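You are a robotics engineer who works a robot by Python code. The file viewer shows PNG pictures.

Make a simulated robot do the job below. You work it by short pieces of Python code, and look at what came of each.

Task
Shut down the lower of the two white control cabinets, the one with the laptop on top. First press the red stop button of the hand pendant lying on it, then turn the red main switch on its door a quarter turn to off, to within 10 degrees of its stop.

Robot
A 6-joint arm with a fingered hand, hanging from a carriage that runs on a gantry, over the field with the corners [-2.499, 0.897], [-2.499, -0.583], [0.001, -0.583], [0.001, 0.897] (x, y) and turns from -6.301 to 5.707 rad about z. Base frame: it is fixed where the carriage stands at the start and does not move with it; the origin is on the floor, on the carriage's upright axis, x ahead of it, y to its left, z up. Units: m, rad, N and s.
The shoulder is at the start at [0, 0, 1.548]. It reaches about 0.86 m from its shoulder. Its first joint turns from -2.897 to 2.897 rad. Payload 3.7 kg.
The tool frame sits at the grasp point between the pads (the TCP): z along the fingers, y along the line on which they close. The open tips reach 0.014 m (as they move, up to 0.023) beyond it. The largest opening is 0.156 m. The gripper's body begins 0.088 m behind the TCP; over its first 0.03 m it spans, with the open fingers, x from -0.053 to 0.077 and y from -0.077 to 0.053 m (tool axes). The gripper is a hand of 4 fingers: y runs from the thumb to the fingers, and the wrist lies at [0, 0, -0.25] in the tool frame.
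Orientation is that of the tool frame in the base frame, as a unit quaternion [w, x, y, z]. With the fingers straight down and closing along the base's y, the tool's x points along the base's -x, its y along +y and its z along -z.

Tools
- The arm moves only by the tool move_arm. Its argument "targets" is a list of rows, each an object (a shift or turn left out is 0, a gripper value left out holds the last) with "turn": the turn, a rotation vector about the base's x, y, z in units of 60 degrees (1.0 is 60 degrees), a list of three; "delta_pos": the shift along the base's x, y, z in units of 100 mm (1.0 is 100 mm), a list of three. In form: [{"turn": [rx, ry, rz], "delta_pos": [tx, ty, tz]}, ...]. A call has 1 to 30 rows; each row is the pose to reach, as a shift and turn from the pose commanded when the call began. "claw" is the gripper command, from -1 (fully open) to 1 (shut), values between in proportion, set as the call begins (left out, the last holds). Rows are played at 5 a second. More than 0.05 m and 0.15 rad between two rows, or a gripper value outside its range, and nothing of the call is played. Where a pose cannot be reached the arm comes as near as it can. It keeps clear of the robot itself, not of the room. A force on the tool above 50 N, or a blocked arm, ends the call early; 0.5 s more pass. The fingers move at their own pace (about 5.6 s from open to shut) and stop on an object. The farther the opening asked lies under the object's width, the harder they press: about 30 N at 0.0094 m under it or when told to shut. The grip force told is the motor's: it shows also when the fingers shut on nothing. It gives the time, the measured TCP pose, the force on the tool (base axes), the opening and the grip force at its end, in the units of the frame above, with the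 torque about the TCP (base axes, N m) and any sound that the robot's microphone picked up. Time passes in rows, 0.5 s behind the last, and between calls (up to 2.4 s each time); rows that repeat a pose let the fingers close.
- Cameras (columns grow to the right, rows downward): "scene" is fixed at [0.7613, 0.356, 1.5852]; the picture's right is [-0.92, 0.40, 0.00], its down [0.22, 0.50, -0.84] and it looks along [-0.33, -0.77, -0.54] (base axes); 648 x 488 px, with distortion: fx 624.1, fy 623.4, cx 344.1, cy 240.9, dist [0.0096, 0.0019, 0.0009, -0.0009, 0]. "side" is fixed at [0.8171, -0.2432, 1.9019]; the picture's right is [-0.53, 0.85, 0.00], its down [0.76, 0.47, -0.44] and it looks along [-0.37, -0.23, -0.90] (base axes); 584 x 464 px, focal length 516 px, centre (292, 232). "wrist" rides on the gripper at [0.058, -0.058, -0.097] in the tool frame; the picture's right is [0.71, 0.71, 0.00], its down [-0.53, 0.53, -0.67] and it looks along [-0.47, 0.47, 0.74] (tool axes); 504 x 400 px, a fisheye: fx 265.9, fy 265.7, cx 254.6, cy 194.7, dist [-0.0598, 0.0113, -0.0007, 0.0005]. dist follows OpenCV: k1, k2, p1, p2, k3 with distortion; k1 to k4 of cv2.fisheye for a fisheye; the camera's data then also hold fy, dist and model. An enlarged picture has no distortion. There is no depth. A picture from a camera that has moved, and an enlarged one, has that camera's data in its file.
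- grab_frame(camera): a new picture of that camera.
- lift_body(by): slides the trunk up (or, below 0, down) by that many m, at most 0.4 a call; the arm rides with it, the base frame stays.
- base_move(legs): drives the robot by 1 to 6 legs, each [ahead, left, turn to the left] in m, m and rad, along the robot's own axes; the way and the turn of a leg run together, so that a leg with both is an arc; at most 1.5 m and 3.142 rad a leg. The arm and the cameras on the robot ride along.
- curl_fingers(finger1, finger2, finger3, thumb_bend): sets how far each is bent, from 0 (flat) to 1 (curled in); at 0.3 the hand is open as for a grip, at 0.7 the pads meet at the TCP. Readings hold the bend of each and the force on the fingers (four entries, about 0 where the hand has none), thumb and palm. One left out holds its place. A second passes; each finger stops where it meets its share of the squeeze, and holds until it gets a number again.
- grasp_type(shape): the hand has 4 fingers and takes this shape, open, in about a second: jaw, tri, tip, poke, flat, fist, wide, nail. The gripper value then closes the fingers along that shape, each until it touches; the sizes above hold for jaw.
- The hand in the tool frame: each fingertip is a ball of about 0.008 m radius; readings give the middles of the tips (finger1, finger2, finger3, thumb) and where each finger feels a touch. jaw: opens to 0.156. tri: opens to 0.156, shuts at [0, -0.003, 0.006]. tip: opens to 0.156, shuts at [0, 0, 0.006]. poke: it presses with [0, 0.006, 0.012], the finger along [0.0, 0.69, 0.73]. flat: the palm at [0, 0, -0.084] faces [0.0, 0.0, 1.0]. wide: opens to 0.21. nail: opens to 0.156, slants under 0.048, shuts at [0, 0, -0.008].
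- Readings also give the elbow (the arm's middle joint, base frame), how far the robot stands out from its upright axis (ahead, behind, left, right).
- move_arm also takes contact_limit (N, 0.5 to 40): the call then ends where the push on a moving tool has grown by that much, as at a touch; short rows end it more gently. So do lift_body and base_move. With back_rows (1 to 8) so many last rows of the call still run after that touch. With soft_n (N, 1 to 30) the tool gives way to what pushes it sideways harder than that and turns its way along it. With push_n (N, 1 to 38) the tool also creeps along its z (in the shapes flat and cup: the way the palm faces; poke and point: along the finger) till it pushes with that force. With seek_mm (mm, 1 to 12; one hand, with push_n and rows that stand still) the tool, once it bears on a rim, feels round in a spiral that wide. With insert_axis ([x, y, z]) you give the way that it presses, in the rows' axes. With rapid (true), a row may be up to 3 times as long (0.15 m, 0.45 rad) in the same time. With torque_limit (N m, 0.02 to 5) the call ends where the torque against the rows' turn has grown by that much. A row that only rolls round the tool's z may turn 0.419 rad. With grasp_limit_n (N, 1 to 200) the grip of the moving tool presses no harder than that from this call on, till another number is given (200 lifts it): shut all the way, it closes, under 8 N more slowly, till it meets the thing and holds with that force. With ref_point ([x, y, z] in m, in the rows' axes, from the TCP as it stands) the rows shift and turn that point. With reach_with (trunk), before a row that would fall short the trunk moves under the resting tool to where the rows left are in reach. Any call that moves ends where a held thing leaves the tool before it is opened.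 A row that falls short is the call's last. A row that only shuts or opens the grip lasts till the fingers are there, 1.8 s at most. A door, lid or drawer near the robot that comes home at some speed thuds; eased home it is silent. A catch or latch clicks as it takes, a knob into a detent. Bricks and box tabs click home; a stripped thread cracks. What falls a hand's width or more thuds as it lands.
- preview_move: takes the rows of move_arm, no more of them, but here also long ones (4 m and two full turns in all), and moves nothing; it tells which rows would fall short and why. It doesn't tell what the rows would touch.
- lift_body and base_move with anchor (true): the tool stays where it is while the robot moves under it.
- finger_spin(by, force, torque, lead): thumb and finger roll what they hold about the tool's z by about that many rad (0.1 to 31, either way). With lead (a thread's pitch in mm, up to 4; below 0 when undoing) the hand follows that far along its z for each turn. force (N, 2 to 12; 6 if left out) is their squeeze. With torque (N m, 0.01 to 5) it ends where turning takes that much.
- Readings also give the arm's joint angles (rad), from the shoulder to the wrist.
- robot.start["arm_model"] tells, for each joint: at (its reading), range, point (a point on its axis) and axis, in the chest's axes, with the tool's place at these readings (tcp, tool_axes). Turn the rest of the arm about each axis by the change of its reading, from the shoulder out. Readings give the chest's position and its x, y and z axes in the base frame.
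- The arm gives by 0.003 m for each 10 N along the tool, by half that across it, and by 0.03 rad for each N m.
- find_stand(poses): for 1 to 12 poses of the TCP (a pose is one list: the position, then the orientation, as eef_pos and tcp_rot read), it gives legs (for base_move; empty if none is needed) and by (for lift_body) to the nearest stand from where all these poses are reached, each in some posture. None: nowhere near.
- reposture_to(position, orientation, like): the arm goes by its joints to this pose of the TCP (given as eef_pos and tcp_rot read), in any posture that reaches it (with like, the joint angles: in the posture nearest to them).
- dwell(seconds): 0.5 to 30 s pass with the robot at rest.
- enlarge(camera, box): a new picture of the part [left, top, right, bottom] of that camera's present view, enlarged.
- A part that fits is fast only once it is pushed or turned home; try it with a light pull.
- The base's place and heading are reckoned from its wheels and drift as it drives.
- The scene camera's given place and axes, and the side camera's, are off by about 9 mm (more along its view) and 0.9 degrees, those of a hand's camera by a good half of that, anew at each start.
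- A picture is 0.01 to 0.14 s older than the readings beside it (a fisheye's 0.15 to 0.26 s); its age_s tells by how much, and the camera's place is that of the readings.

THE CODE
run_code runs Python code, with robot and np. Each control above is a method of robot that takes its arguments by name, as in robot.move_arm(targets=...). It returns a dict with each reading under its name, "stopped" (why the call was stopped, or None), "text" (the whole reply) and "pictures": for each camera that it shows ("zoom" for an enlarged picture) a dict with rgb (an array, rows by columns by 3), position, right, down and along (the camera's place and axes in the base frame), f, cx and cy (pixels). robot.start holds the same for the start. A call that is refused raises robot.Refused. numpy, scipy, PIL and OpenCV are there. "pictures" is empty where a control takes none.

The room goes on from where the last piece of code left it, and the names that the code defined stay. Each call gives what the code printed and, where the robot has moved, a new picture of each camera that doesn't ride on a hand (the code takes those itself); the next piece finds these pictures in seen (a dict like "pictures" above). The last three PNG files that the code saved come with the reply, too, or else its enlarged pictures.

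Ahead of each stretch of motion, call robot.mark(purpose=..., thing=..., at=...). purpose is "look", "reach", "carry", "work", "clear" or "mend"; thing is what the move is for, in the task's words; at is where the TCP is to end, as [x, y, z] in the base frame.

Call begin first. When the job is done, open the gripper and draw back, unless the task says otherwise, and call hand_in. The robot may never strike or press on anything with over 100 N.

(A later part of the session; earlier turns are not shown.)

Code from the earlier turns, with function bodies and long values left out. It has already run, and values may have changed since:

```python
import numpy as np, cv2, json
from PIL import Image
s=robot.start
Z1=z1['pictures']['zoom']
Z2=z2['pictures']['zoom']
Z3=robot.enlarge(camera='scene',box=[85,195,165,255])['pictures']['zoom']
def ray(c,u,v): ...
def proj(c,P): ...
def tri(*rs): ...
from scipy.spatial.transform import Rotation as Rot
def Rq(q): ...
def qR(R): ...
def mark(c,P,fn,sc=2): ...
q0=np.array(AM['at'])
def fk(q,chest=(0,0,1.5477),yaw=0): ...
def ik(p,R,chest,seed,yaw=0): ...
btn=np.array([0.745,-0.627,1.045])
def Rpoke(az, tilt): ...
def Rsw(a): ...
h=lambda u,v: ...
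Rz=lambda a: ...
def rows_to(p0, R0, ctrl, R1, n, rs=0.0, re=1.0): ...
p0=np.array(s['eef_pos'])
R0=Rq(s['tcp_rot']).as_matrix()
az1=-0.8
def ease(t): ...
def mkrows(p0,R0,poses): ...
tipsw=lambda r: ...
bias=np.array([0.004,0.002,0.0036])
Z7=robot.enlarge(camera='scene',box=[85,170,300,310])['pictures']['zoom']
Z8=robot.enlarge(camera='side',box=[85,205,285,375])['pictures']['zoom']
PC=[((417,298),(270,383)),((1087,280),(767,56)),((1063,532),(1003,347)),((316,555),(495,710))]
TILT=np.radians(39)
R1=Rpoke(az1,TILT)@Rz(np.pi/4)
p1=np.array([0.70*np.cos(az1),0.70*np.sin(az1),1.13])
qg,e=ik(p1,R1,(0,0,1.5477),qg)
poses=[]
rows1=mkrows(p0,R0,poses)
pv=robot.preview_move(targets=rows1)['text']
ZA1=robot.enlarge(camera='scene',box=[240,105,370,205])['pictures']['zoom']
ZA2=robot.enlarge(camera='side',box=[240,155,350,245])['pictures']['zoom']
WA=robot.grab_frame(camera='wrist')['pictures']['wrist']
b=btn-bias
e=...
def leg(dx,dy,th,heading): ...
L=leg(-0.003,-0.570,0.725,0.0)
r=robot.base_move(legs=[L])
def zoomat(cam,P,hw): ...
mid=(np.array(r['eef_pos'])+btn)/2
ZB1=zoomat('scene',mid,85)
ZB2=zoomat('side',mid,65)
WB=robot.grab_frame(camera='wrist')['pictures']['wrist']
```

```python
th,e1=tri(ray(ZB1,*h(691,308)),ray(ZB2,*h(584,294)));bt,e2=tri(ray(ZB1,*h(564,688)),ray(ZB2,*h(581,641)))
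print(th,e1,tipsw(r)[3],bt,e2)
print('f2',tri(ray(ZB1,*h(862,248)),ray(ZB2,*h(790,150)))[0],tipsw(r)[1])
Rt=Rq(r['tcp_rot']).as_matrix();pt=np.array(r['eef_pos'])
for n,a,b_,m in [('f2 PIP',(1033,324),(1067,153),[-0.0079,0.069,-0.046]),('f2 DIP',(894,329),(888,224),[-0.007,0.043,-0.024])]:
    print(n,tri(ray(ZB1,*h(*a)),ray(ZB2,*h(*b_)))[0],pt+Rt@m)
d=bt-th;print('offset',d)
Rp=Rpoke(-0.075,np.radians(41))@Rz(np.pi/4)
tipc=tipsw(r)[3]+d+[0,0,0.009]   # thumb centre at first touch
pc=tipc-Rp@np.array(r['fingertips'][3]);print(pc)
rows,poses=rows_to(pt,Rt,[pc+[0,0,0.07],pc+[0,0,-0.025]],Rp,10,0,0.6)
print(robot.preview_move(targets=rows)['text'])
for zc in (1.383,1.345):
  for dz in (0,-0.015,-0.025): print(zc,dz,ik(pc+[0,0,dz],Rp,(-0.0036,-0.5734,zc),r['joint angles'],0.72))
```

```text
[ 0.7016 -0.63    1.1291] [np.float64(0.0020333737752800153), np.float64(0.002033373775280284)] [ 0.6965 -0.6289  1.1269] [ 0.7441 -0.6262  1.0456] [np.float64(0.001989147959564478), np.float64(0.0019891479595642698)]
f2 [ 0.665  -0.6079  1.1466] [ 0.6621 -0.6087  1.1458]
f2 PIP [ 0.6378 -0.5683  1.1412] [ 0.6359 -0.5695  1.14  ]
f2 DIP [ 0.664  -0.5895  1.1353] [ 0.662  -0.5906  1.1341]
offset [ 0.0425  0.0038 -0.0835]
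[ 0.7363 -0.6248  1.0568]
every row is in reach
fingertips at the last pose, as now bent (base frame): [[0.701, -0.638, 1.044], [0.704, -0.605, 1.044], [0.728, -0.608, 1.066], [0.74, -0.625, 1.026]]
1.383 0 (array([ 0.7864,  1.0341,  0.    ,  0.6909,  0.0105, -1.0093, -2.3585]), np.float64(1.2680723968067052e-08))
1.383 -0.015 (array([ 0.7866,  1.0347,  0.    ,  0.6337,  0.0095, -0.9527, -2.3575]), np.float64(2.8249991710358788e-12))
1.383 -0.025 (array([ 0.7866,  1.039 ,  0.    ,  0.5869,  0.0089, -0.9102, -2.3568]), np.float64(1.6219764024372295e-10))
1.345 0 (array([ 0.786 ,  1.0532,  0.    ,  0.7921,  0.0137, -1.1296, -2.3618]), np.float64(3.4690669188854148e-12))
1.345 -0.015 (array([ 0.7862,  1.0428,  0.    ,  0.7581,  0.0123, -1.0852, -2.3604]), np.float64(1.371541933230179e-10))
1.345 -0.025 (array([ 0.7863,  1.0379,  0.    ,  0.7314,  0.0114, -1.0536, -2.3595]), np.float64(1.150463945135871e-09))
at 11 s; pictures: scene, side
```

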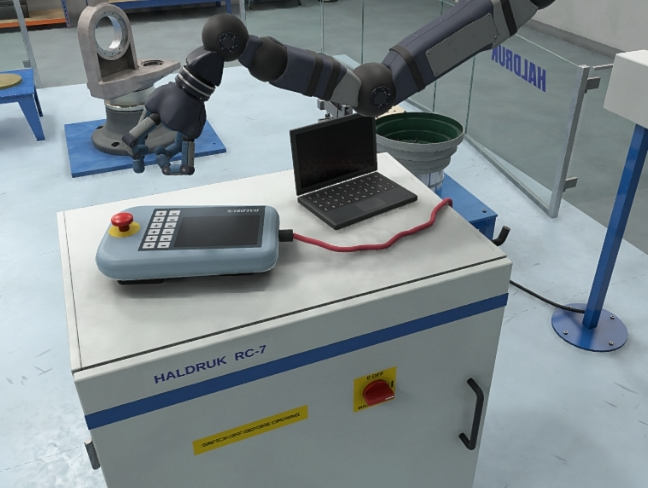

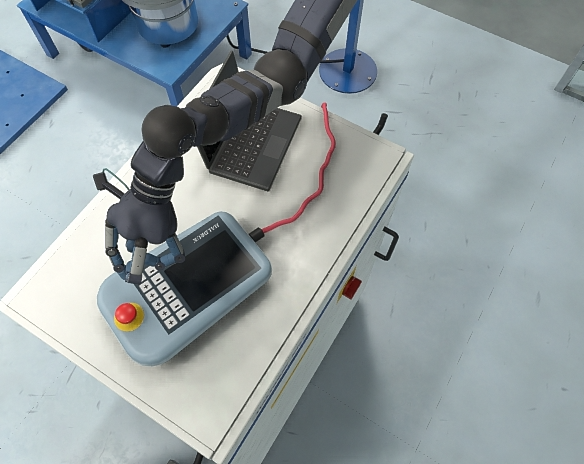

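```python
Rp=Rpoke(-0.075,np.radians(40))@Rz(np.pi/4)
ph=pc+[0.0005,0,0.012]
rows,poses=rows_to(pt,Rt,[ph+[-0.005,0,0.035],ph],Rp,6)
robot.mark(purpose='reach',thing='red stop button of the hand pendant',at=list(map(float,ph)))
r=robot.move_arm(targets=rows);print(r['text']);rC=r
def look(r,P,hw1=60,hw2=50):
    a=zoomat('scene',P,hw1);b=zoomat('side',P,hw2);c=robot.grab_frame(camera='wrist')['pictures']['wrist']
    mark(a,tipsw(r),'z5.png');mark(b,tipsw(r),'z6.png');mark(c,tipsw(r),'w.png');return a,b,c
ZC=look(r,btn+[-0.02,0,0.005])
```

```text
clock: 12.5
eef_pos: [0.7345, -0.6241, 1.069]
tcp_rot: [0.311, -0.324, 0.882, -0.144]
force: [-0.1, -0.1, 0.3]
wrist_torque: [0.01, 0.0, 0.02]
opening: 0.0002
gripper_force: 0.2
shape: poke
bend: [0.77, 0.76, 0.77, 0.88]
finger forces: [0.1, 0.1, 0.0, 0.0, 0.0, 0.1]
fingertips: [[0.0241, -0.0002, -0.0315], [-0.0003, 0.0242, -0.0322], [-0.023, 0.0, -0.0322], [0.0007, 0.0006, 0.0051]]
joint angles: [0.784, 1.056, 0.0, 0.695, 0.023, -1.051, -2.361]
elbow: [0.3089, -0.5921, 1.2491]
joints allow a turn about the tool's z of: [5.236, -0.524]
trunk travel left (down, up): [-0.45, 0.229]
robot x, y, heading: [-0.0105, -0.5738, 0.719]
stands out: [0.577, 0.094, 0.094, 0.552]
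chest position: [-0.0037, -0.5735, 1.3836]
chest axes: [[0.7522, 0.659, 0.0], [-0.659, 0.7522, -0.0001], [-0.0001, 0.0, 1.0]]
at 12 s; pictures: scene, side, z5.png, z6.png, w.png
```

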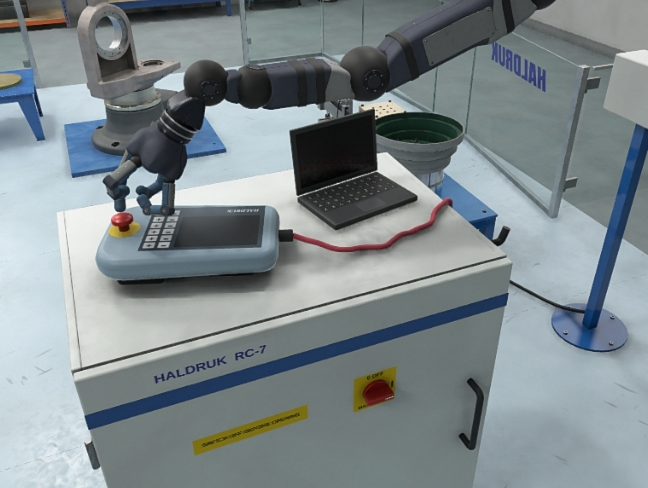

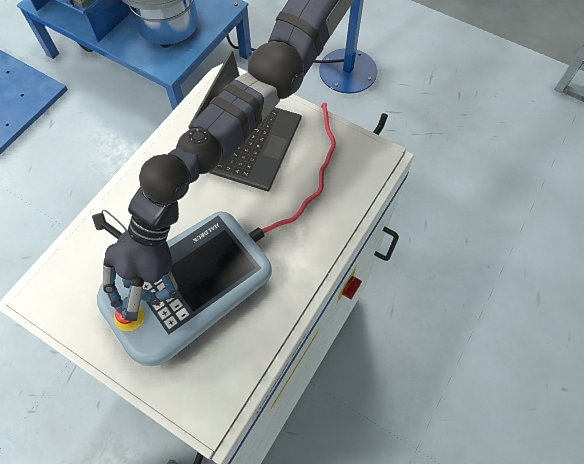

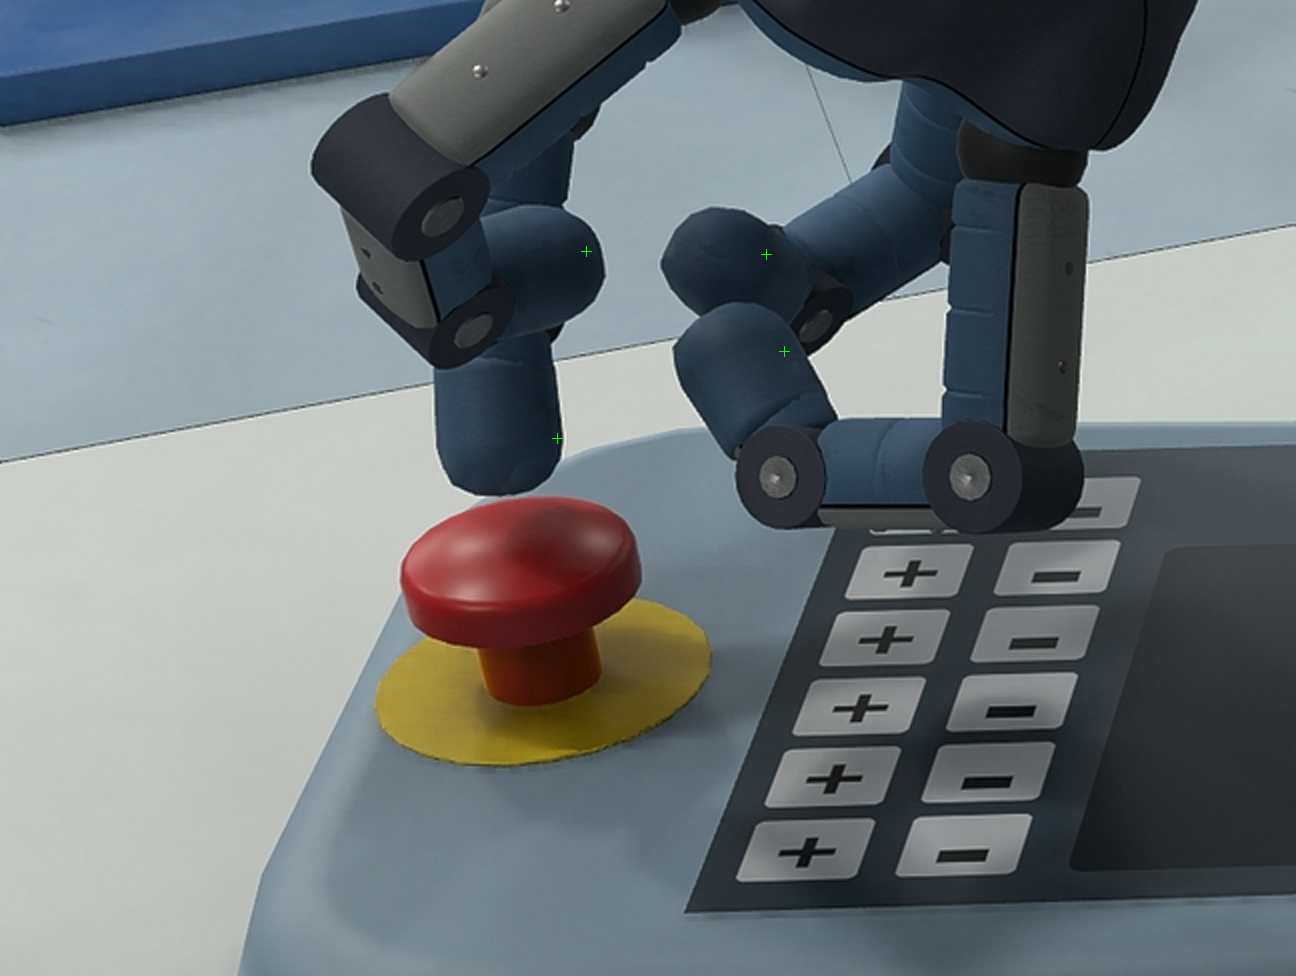

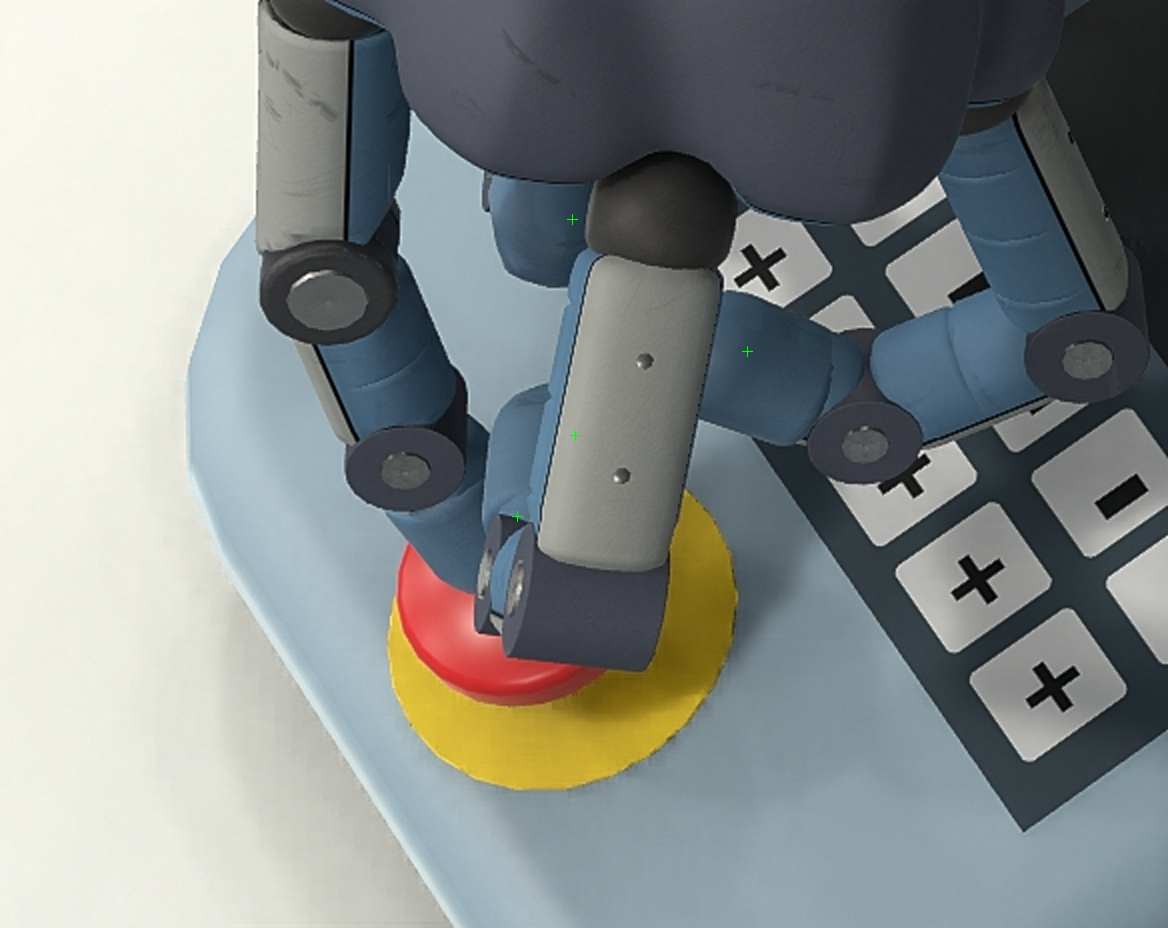

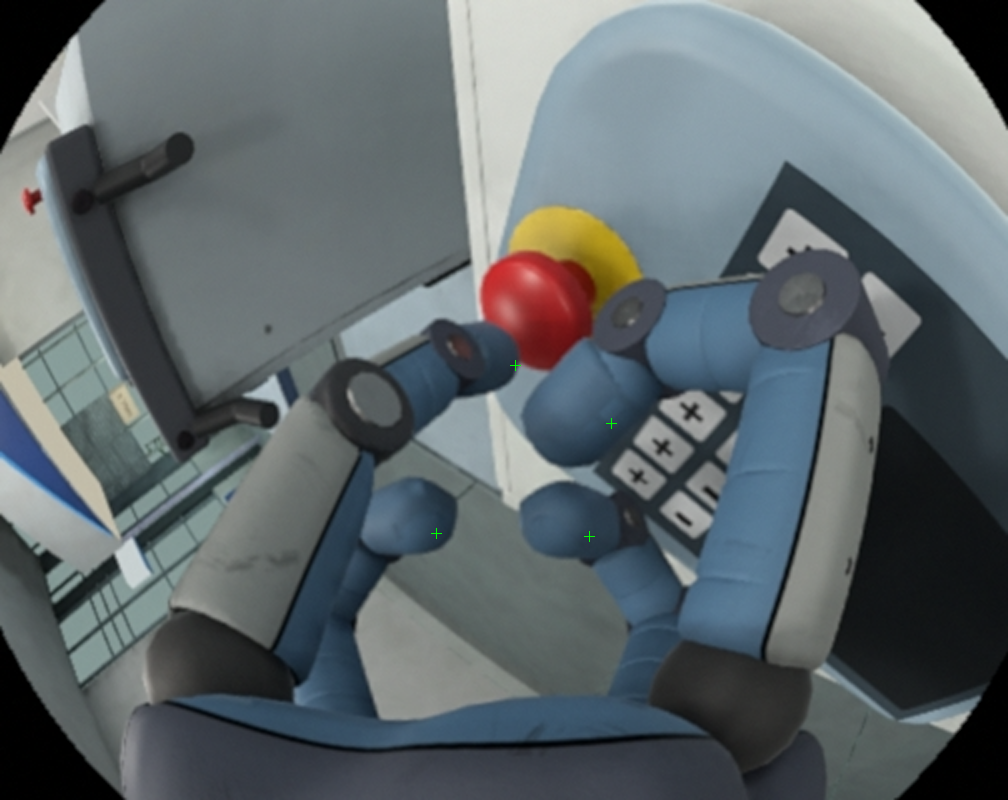

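```python
print(tri(ray(ZC[0],*h(499,433)),ray(ZC[1],*h(490,526))),bt)
robot.mark(purpose='work',thing='red stop button of the hand pendant',at=[0.7345,-0.624,1.046])
dz=[0.005,0.010]+list(np.arange(0.012,0.0281,0.002))
r=robot.move_arm(targets=[{'delta_pos':[0,0,-10*float(z)]} for z in dz],contact_limit=26);print(r['text']);rD=r
ZD=look(r,btn+[-0.02,0,0.005])
```

```text
(array([ 0.7429, -0.6253,  1.0672]), [np.float64(0.0024247242057384728), np.float64(0.0024247242057385365)]) [ 0.7441 -0.6262  1.0456]
clock: 15.5
eef_pos: [0.7394, -0.6261, 1.0543]
tcp_rot: [0.319, -0.322, 0.879, -0.148]
force: [-0.9, 0.3, 0.7]
wrist_torque: [-0.03, 0.0, 0.03]
opening: 0.0002
gripper_force: 0.1
shape: poke
bend: [0.77, 0.76, 0.77, 0.88]
finger forces: [0.0, 0.0, 0.0, 0.0, 0.2, 0.0]
fingertips: [[0.0241, -0.0002, -0.0315], [-0.0003, 0.0242, -0.0322], [-0.023, 0.0, -0.0322], [0.0001, -0.0046, 0.0103]]
joint angles: [0.784, 1.054, 0.0, 0.637, 0.023, -0.972, -2.361]
elbow: [0.3106, -0.5911, 1.2463]
joints allow a turn about the tool's z of: [5.236, -0.524]
trunk travel left (down, up): [-0.45, 0.229]
robot x, y, heading: [-0.0104, -0.5738, 0.719]
stands out: [0.579, 0.094, 0.094, 0.553]
chest position: [-0.0037, -0.5734, 1.3833]
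chest axes: [[0.7521, 0.659, 0.0], [-0.659, 0.7521, 0.0001], [0.0, 0.0, 1.0]]
heard: click
stopped in row 11: the force on the tool changed by as much as was asked; the commanded pose now lies on the row's line, as far along as the tool got
at 15 s; pictures: scene, side, z5.png, z6.png, w.png
```

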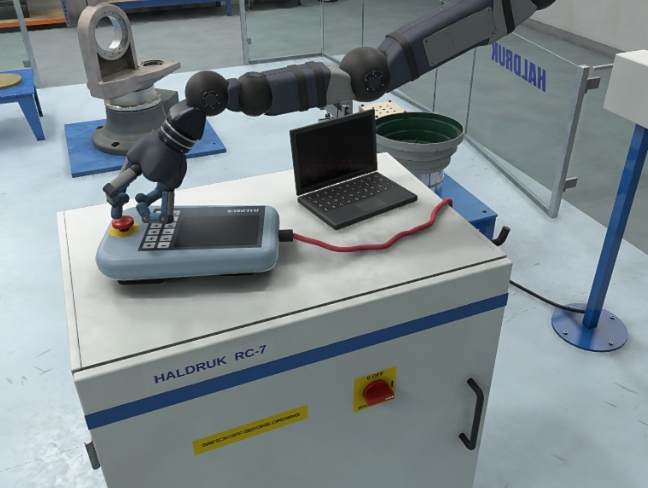

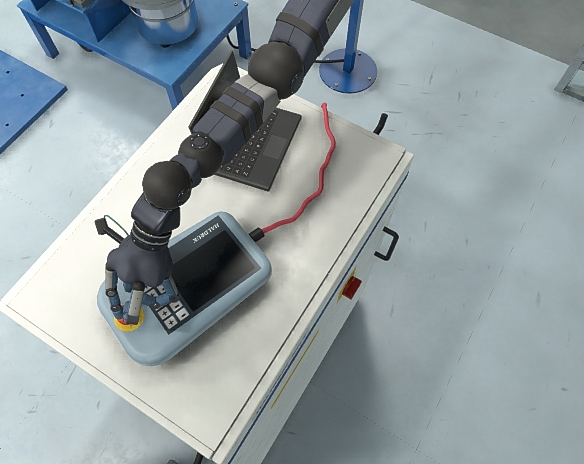

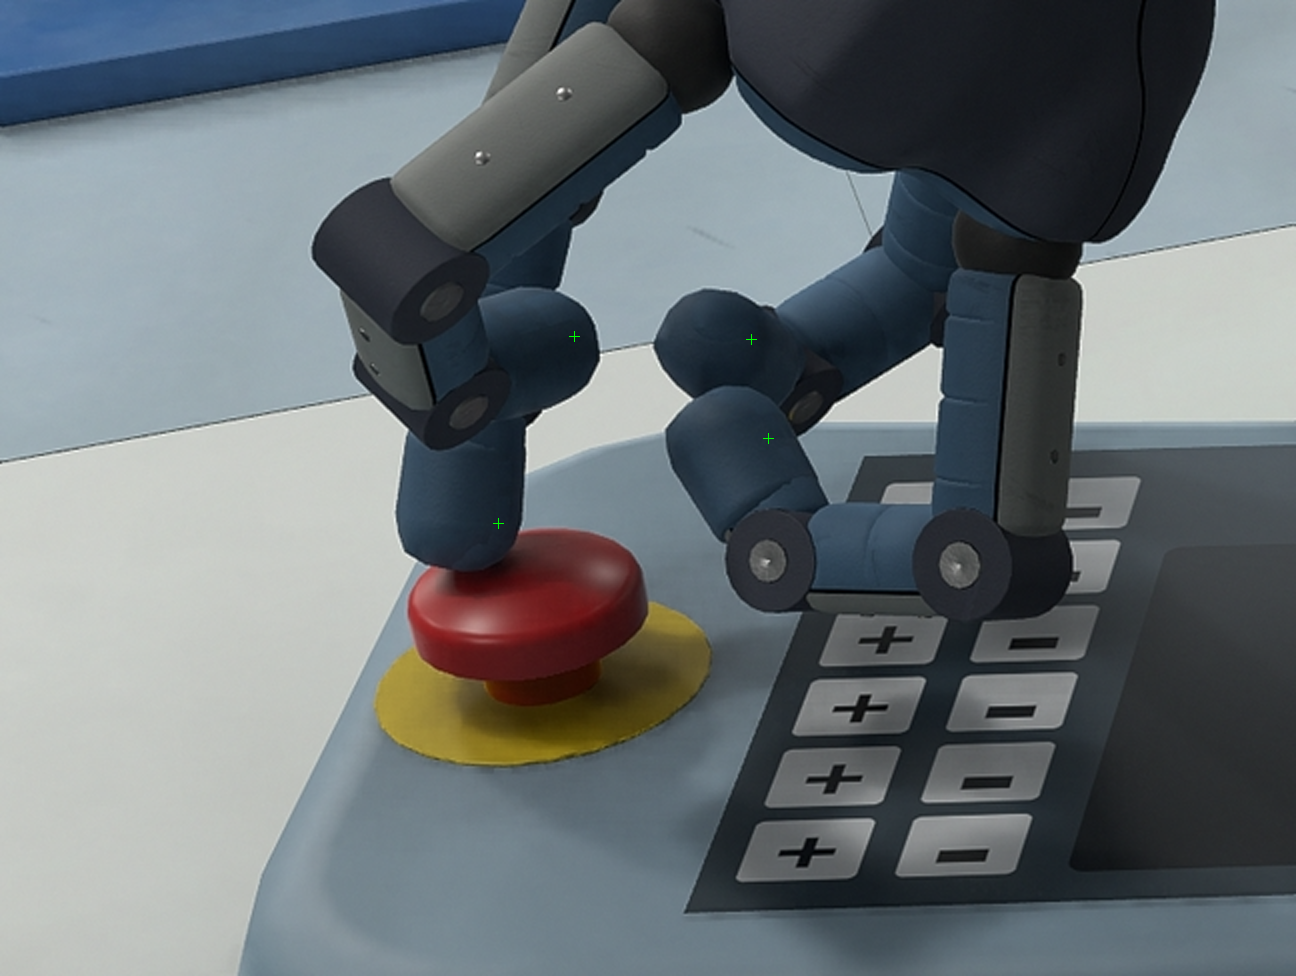

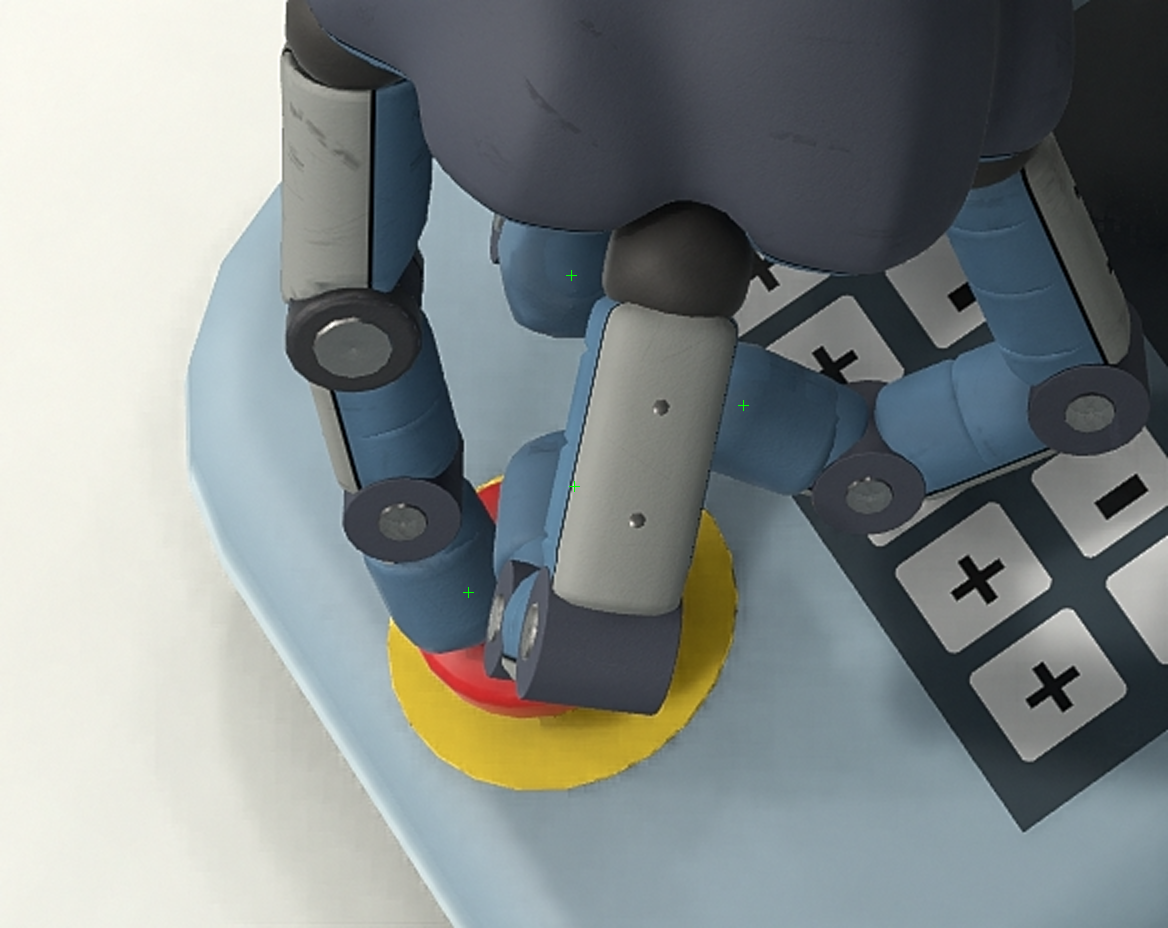

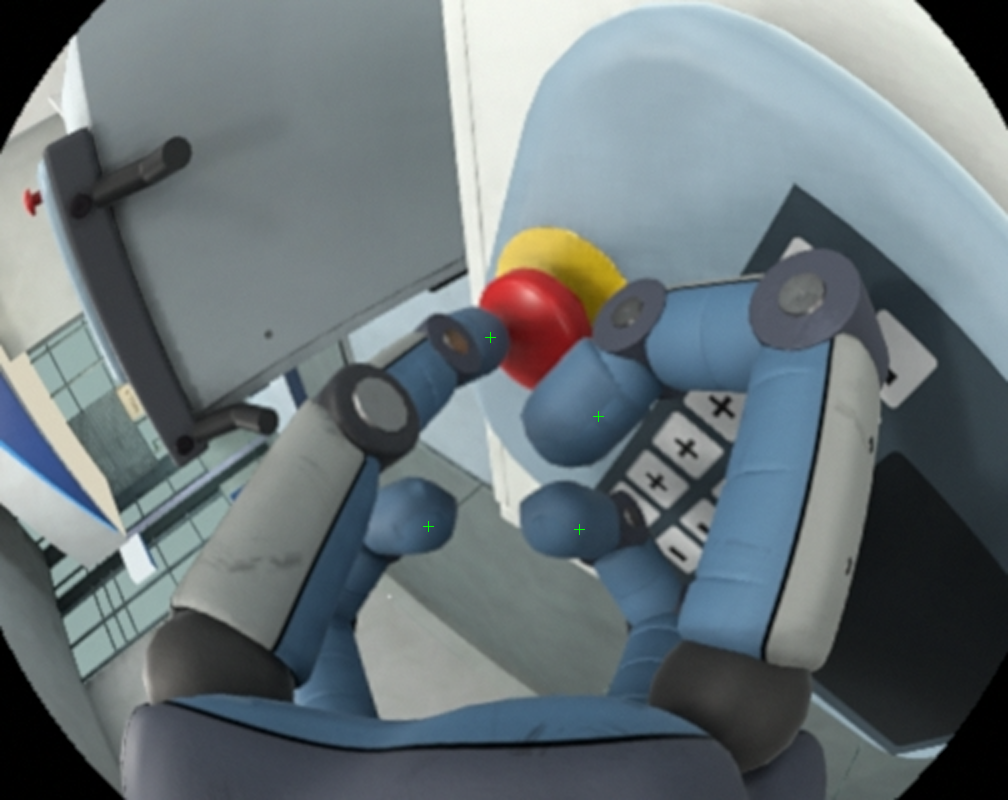

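```python
pt=np.array(r['eef_pos']);Rt=Rq(r['tcp_rot']).as_matrix()
pe=np.array([0.715,-0.624,1.125])
rows,_=rows_to(pt,Rt,[pt+[0,0,0.04],pe],Rt,4)
robot.mark(purpose='clear',thing='red stop button of the hand pendant',at=list(map(float,pe)))
r=robot.move_arm(targets=rows);print(r['eef_pos'],r['stopped'])
Z3b=robot.enlarge(camera='scene',box=[85,195,165,255])['pictures']['zoom']
Image.fromarray(np.hstack([Z3['rgb'],Z3b['rgb']])).save('btn.png')
def redtop(im):
    im=im.astype(int);m=(im[...,0]>im[...,1]*2)&(im[...,0]>70);return np.where(m.sum(1)>15)[0].min()
drop=redtop(Z3b['rgb'])-redtop(Z3['rgb']);print('button lower by px',drop)
if drop>18 and not r['stopped']:
    L=leg(-0.004,0.775,-0.72,0.72);print(L)
    # check that the arc stays on the track
    xs=[-0.004+(Rz(0.72-0.36*t)[:2,:2]@np.array(L[:2])*t*np.sinc(0.36*t/np.pi))[0] for t in np.linspace(0,1,9)];print(np.round(xs,3))
    if max(xs)<0.001:
        robot.mark(purpose='reach',thing='red main switch on the door',at=[0.50,-0.31,1.125])
        r=robot.base_move(legs=[L]);print(r['text'])
```

```text
[0.7144, -0.6231, 1.127] None
button lower by px 24
[0.27517431166177914, 0.7426671155303025, -0.72]
[-0.004 -0.035 -0.058 -0.072 -0.077 -0.073 -0.06  -0.038 -0.008]
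clock: 21.0
eef_pos: [0.5008, -0.3289, 1.126]
tcp_rot: [0.246, 0.01, 0.936, -0.252]
force: [0.1, -0.2, 0.5]
wrist_torque: [0.01, 0.0, 0.01]
opening: 0.0002
gripper_force: 0.0
shape: poke
bend: [0.77, 0.76, 0.77, 0.91]
finger forces: [0.0, 0.0, 0.0, 0.1, 0.1, 0.1]
fingertips: [[0.0241, -0.0002, -0.0315], [-0.0003, 0.0242, -0.0322], [-0.023, 0.0, -0.0322], [0.0004, 0.0003, 0.0066]]
joint angles: [0.775, 0.988, 0.0, 1.052, 0.077, -1.319, -2.409]
elbow: [0.2142, -0.0273, 1.2255]
trunk travel left (down, up): [-0.45, 0.229]
robot x, y, heading: [-0.003, 0.1814, -0.005]
stands out: [0.562, 0.094, 0.094, 0.535]
chest position: [-0.0048, 0.1847, 1.3838]
chest axes: [[1.0, -0.0034, 0.0], [0.0034, 1.0, -0.0001], [0.0, 0.0001, 1.0]]
at 21 s; pictures: scene, side, btn.png
```

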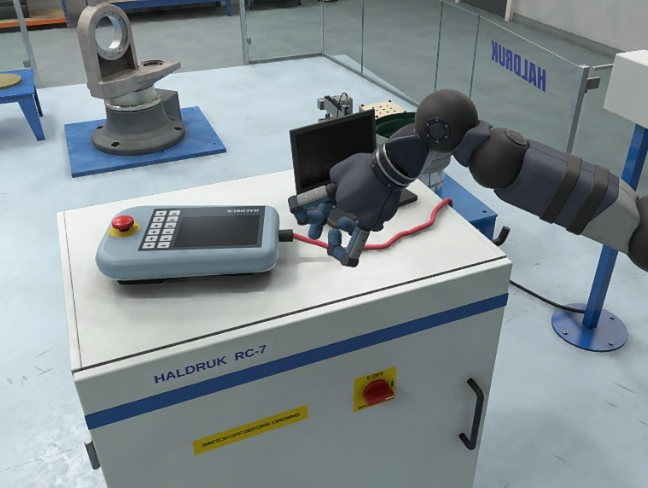

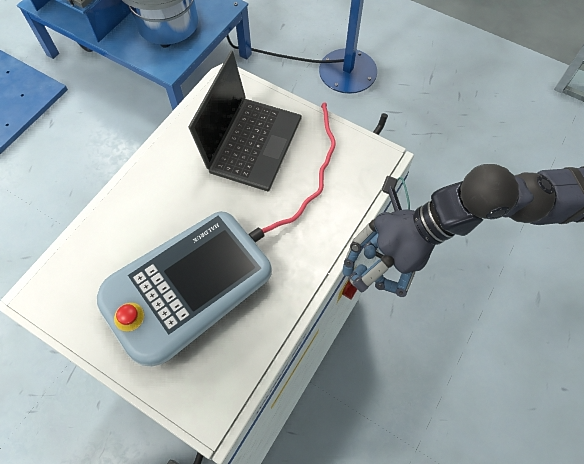

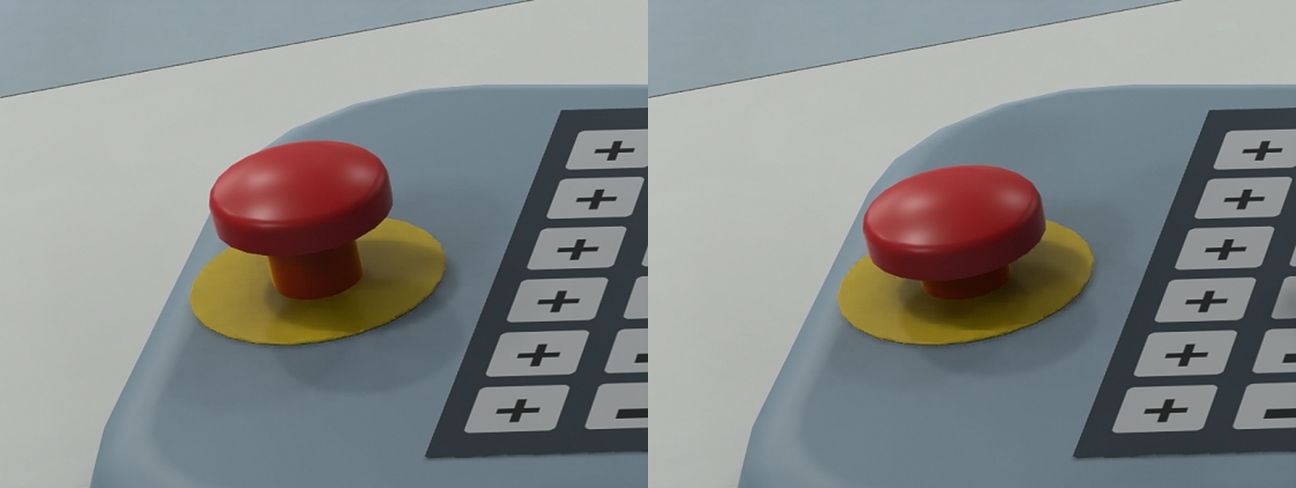

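```python
def onY(c,u,v,y):
    o,d=ray(c,u,v);return o+d*(y-o[1])/d[1]
yd=-0.3602
pl=np.array([onY(Z1,*p,yd) for p in [(176,169),(475,75),(461,307),(172,403)]]);print(pl,pl.mean(0))
for n,a,b_ in [('bar top rear L',(254,276),(229,277)),('bar top rear R',(423,221),(296,170)),('bar top front L',(283,318),(270,299)),('bar top front R',(453,260),(334,190))]:
    print(n,tri(ray(Z1,*a),ray(Z2,*b_))[0])
C=pl.mean(0)
def swpts(C,rd=0.03,td=0.011,L=0.06,t=0.016,H=0.034,ang=0):
    a=np.linspace(0,2*np.pi,40);P=[C+[rd*np.cos(x),y,rd*np.sin(x)] for x in a for y in (0,td)]
    Ry=Rot.from_rotvec([0,ang,0])
    for sx in np.linspace(-1,1,9):
        for sz in (-1,1):
            for y in (td,H): P.append(C+Ry.apply([sx*L/2,y,sz*t/2]))
    return np.array(P)
mark(Z1,swpts(C,0.027,0.01,0.054,0.015,0.03),'z1.png')
ch=np.array(r['chest position']);qn=np.array(r['joint angles'])
pa=np.array([0.384,-0.275,1.122]);Ra=Rsw(np.pi/4)
qa,e=ik(pa,Ra,ch,[0.3,0.57,0,1.2,1.26,-0.07,-1.0]);print(qa,e)
for y in (-0.34,):
  for a in (np.pi/4,3*np.pi/4+0.2): print(ik(np.array([0.384,y,1.122]),Rsw(a),ch,qa))
pt=np.array(r['eef_pos']);Rt=Rq(r['tcp_rot']).as_matrix()
rows,poses=rows_to(pt,Rt,[pa],Ra,16)
q=qn
for p,R in poses:
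    q,e=ik(p,R,ch,q);print(p,q.round(2),round(e,4))
print(robot.preview_move(targets=rows)['text'])
print(np.linalg.norm(rows[-1]['turn'])*np.pi/3)
```

```text
[[ 0.4341 -0.3602  0.7867]
 [ 0.3497 -0.3602  0.7865]
 [ 0.3495 -0.3602  0.7012]
 [ 0.4344 -0.3602  0.7016]] [ 0.3919 -0.3602  0.744 ]
bar top rear L [ 0.4132 -0.3508  0.7509]
bar top rear R [ 0.3638 -0.3502  0.752 ]
bar top front L [ 0.4134 -0.3332  0.7531]
bar top front R [ 0.3637 -0.3337  0.7535]
[ 0.3365  0.5864  0.      1.1519  1.2385 -0.0549 -0.9435] 2.5222111402070212e-09
(array([ 0.4773,  0.6931,  0.    ,  0.9301,  1.0939, -0.0239, -0.8318]), np.float64(4.595155213607034e-08))
(array([ 0.4774,  0.6929,  0.    ,  0.9309,  1.0939, -0.0242, -2.6031]), np.float64(1.0741942143189206e-12))
[ 0.4974 -0.3273  1.1259] [ 0.78  0.94  0.    1.12  0.06 -1.31 -2.35] 0.0
[ 0.4924 -0.325   1.1257] [ 0.79  0.88  0.    1.22  0.06 -1.29 -2.27] 0.0
[ 0.4861 -0.3221  1.1255] [ 0.78  0.81  0.    1.32  0.08 -1.25 -2.21] 0.0
[ 0.4787 -0.3187  1.1252] [ 0.77  0.73  0.    1.42  0.15 -1.19 -2.15] 0.0
[ 0.4704 -0.3149  1.125 ] [ 0.75  0.66  0.    1.5   0.23 -1.11 -2.09] 0.0
[ 0.4614 -0.3107  1.1247] [ 0.72  0.58  0.    1.56  0.33 -1.   -2.03] 0.0
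[ 0.452  -0.3064  1.1243] [ 0.68  0.52  0.    1.6   0.43 -0.88 -1.95] 0.0
[ 0.4424 -0.302   1.124 ] [ 0.63  0.47  0.    1.61  0.53 -0.74 -1.86] 0.0
[ 0.4328 -0.2975  1.1237] [ 0.57  0.44  0.    1.59  0.64 -0.6  -1.75] 0.0
[ 0.4234 -0.2932  1.1233] [ 0.52  0.43  0.    1.56  0.75 -0.46 -1.63] 0.0
[ 0.4144 -0.289   1.123 ] [ 0.47  0.44  0.    1.5   0.85 -0.34 -1.5 ] 0.0
[ 0.4061 -0.2852  1.1228] [ 0.43  0.46  0.    1.43  0.95 -0.24 -1.36] 0.0
[ 0.3987 -0.2818  1.1225] [ 0.39  0.49  0.    1.35  1.05 -0.17 -1.23] 0.0
[ 0.3924 -0.2789  1.1223] [ 0.36  0.53  0.    1.27  1.13 -0.11 -1.12] 0.0
[ 0.3874 -0.2766  1.1221] [ 0.35  0.56  0.    1.2   1.19 -0.08 -1.02] 0.0
[ 0.384 -0.275  1.122] [ 0.34  0.59  0.    1.15  1.24 -0.05 -0.94] 0.0
every row is in reach
fingertips at the last pose, as now bent (base frame): [[0.401, -0.242, 1.106], [0.402, -0.242, 1.139], [0.368, -0.242, 1.139], [0.385, -0.281, 1.123]]
2.120491305013092
at 21 s; pictures: scene, side, z1.png
```

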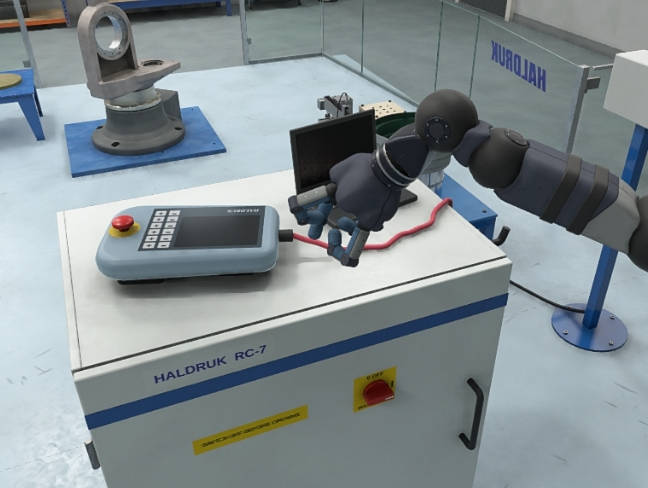

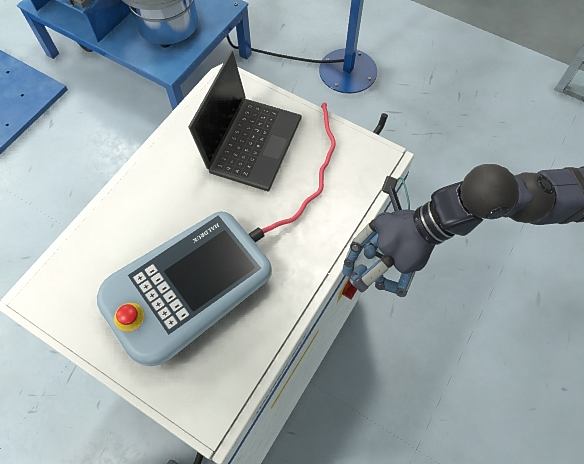

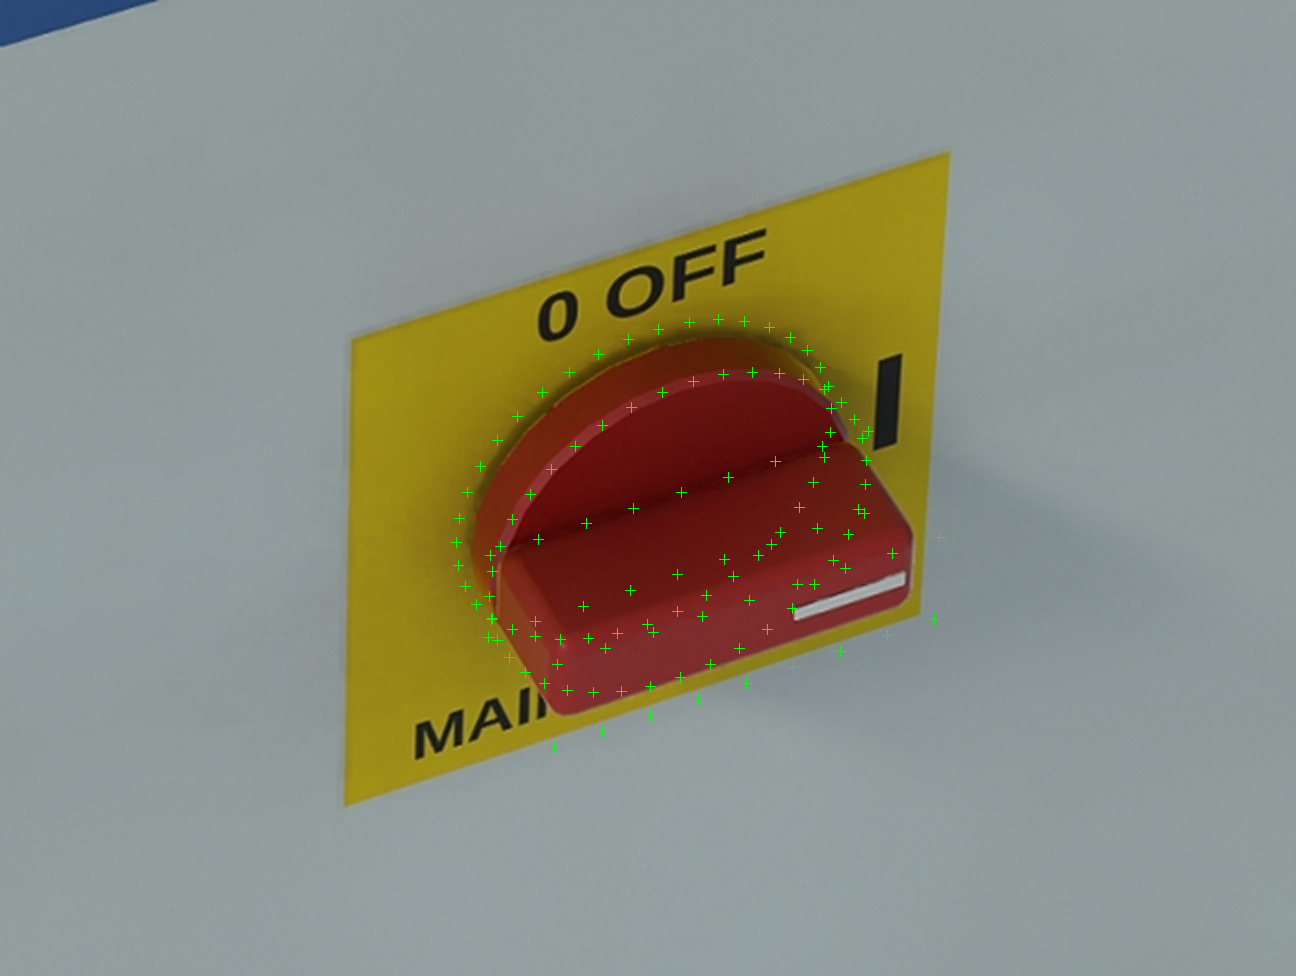

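```python
robot.mark(purpose='reach',thing='red main switch on the door',at=[0.384,-0.275,0.742])
r=robot.grasp_type(shape='jaw')
rows,poses=rows_to(pt,Rt,[pa],Ra,20)
r=robot.move_arm(targets=rows,claw=0.15);print(r['text'])
if not r['stopped'] and r['eef_pos'][1]>-0.285:
    r=robot.lift_body(by=float(0.742-r['eef_pos'][2]));print(r['text'])
rE=r
ZE=look(r,np.array([0.388,-0.305,0.745]),70,55)
```

```text
clock: 26.4
eef_pos: [0.3836, -0.2736, 1.1227]
tcp_rot: [0.655, 0.652, 0.269, -0.273]
force: [0.5, -0.6, -0.7]
wrist_torque: [0.0, 0.0, -0.03]
opening: 0.0655
gripper_force: 0.0
shape: jaw
bend: [0.53, 0.53, 0.53, 0.53]
finger forces: [0.0, 0.0, 0.1, 0.1, 0.0, 0.0]
fingertips: [[0.0413, 0.0005, 0.0068], [0.0, 0.0412, 0.0057], [-0.0405, -0.0004, 0.0061], [-0.0001, -0.0404, 0.0057]]
joint angles: [0.33, 0.586, 0.0, 1.154, 1.243, -0.049, -0.946]
elbow: [0.2014, 0.1137, 1.1207]
joints allow a turn about the tool's z of: [3.84, -1.92]
trunk travel left (down, up): [-0.45, 0.229]
robot x, y, heading: [-0.0029, 0.1816, -0.005]
stands out: [0.451, 0.094, 0.094, 0.475]
chest position: [-0.0045, 0.1849, 1.3838]
chest axes: [[1.0, -0.0035, 0.0001], [0.0035, 1.0, 0.0], [-0.0001, 0.0, 1.0]]
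clock: 31.2
eef_pos: [0.3843, -0.2735, 0.7433]
tcp_rot: [0.655, 0.651, 0.269, -0.273]
force: [1.1, 0.6, 0.4]
wrist_torque: [-0.02, 0.0, 0.02]
opening: 0.0655
gripper_force: 0.1
shape: jaw
bend: [0.53, 0.53, 0.53, 0.53]
finger forces: [0.0, 0.0, 0.1, 0.1, 0.0, 0.1]
fingertips: [[0.0413, 0.0005, 0.0068], [0.0, 0.0412, 0.0057], [-0.0405, -0.0004, 0.0061], [-0.0001, -0.0404, 0.0057]]
joint angles: [0.33, 0.586, 0.0, 1.157, 1.243, -0.051, -0.949]
elbow: [0.2021, 0.1163, 0.7388]
trunk travel left (down, up): [-0.069, 0.61]
robot x, y, heading: [-0.0029, 0.1816, -0.005]
stands out: [0.451, 0.094, 0.094, 0.475]
chest position: [-0.0051, 0.1851, 1.002]
chest axes: [[1.0, -0.0035, 0.0], [0.0035, 1.0, 0.0], [0.0, 0.0, 1.0]]
at 31 s; pictures: scene, side, z5.png, z6.png, w.png
```

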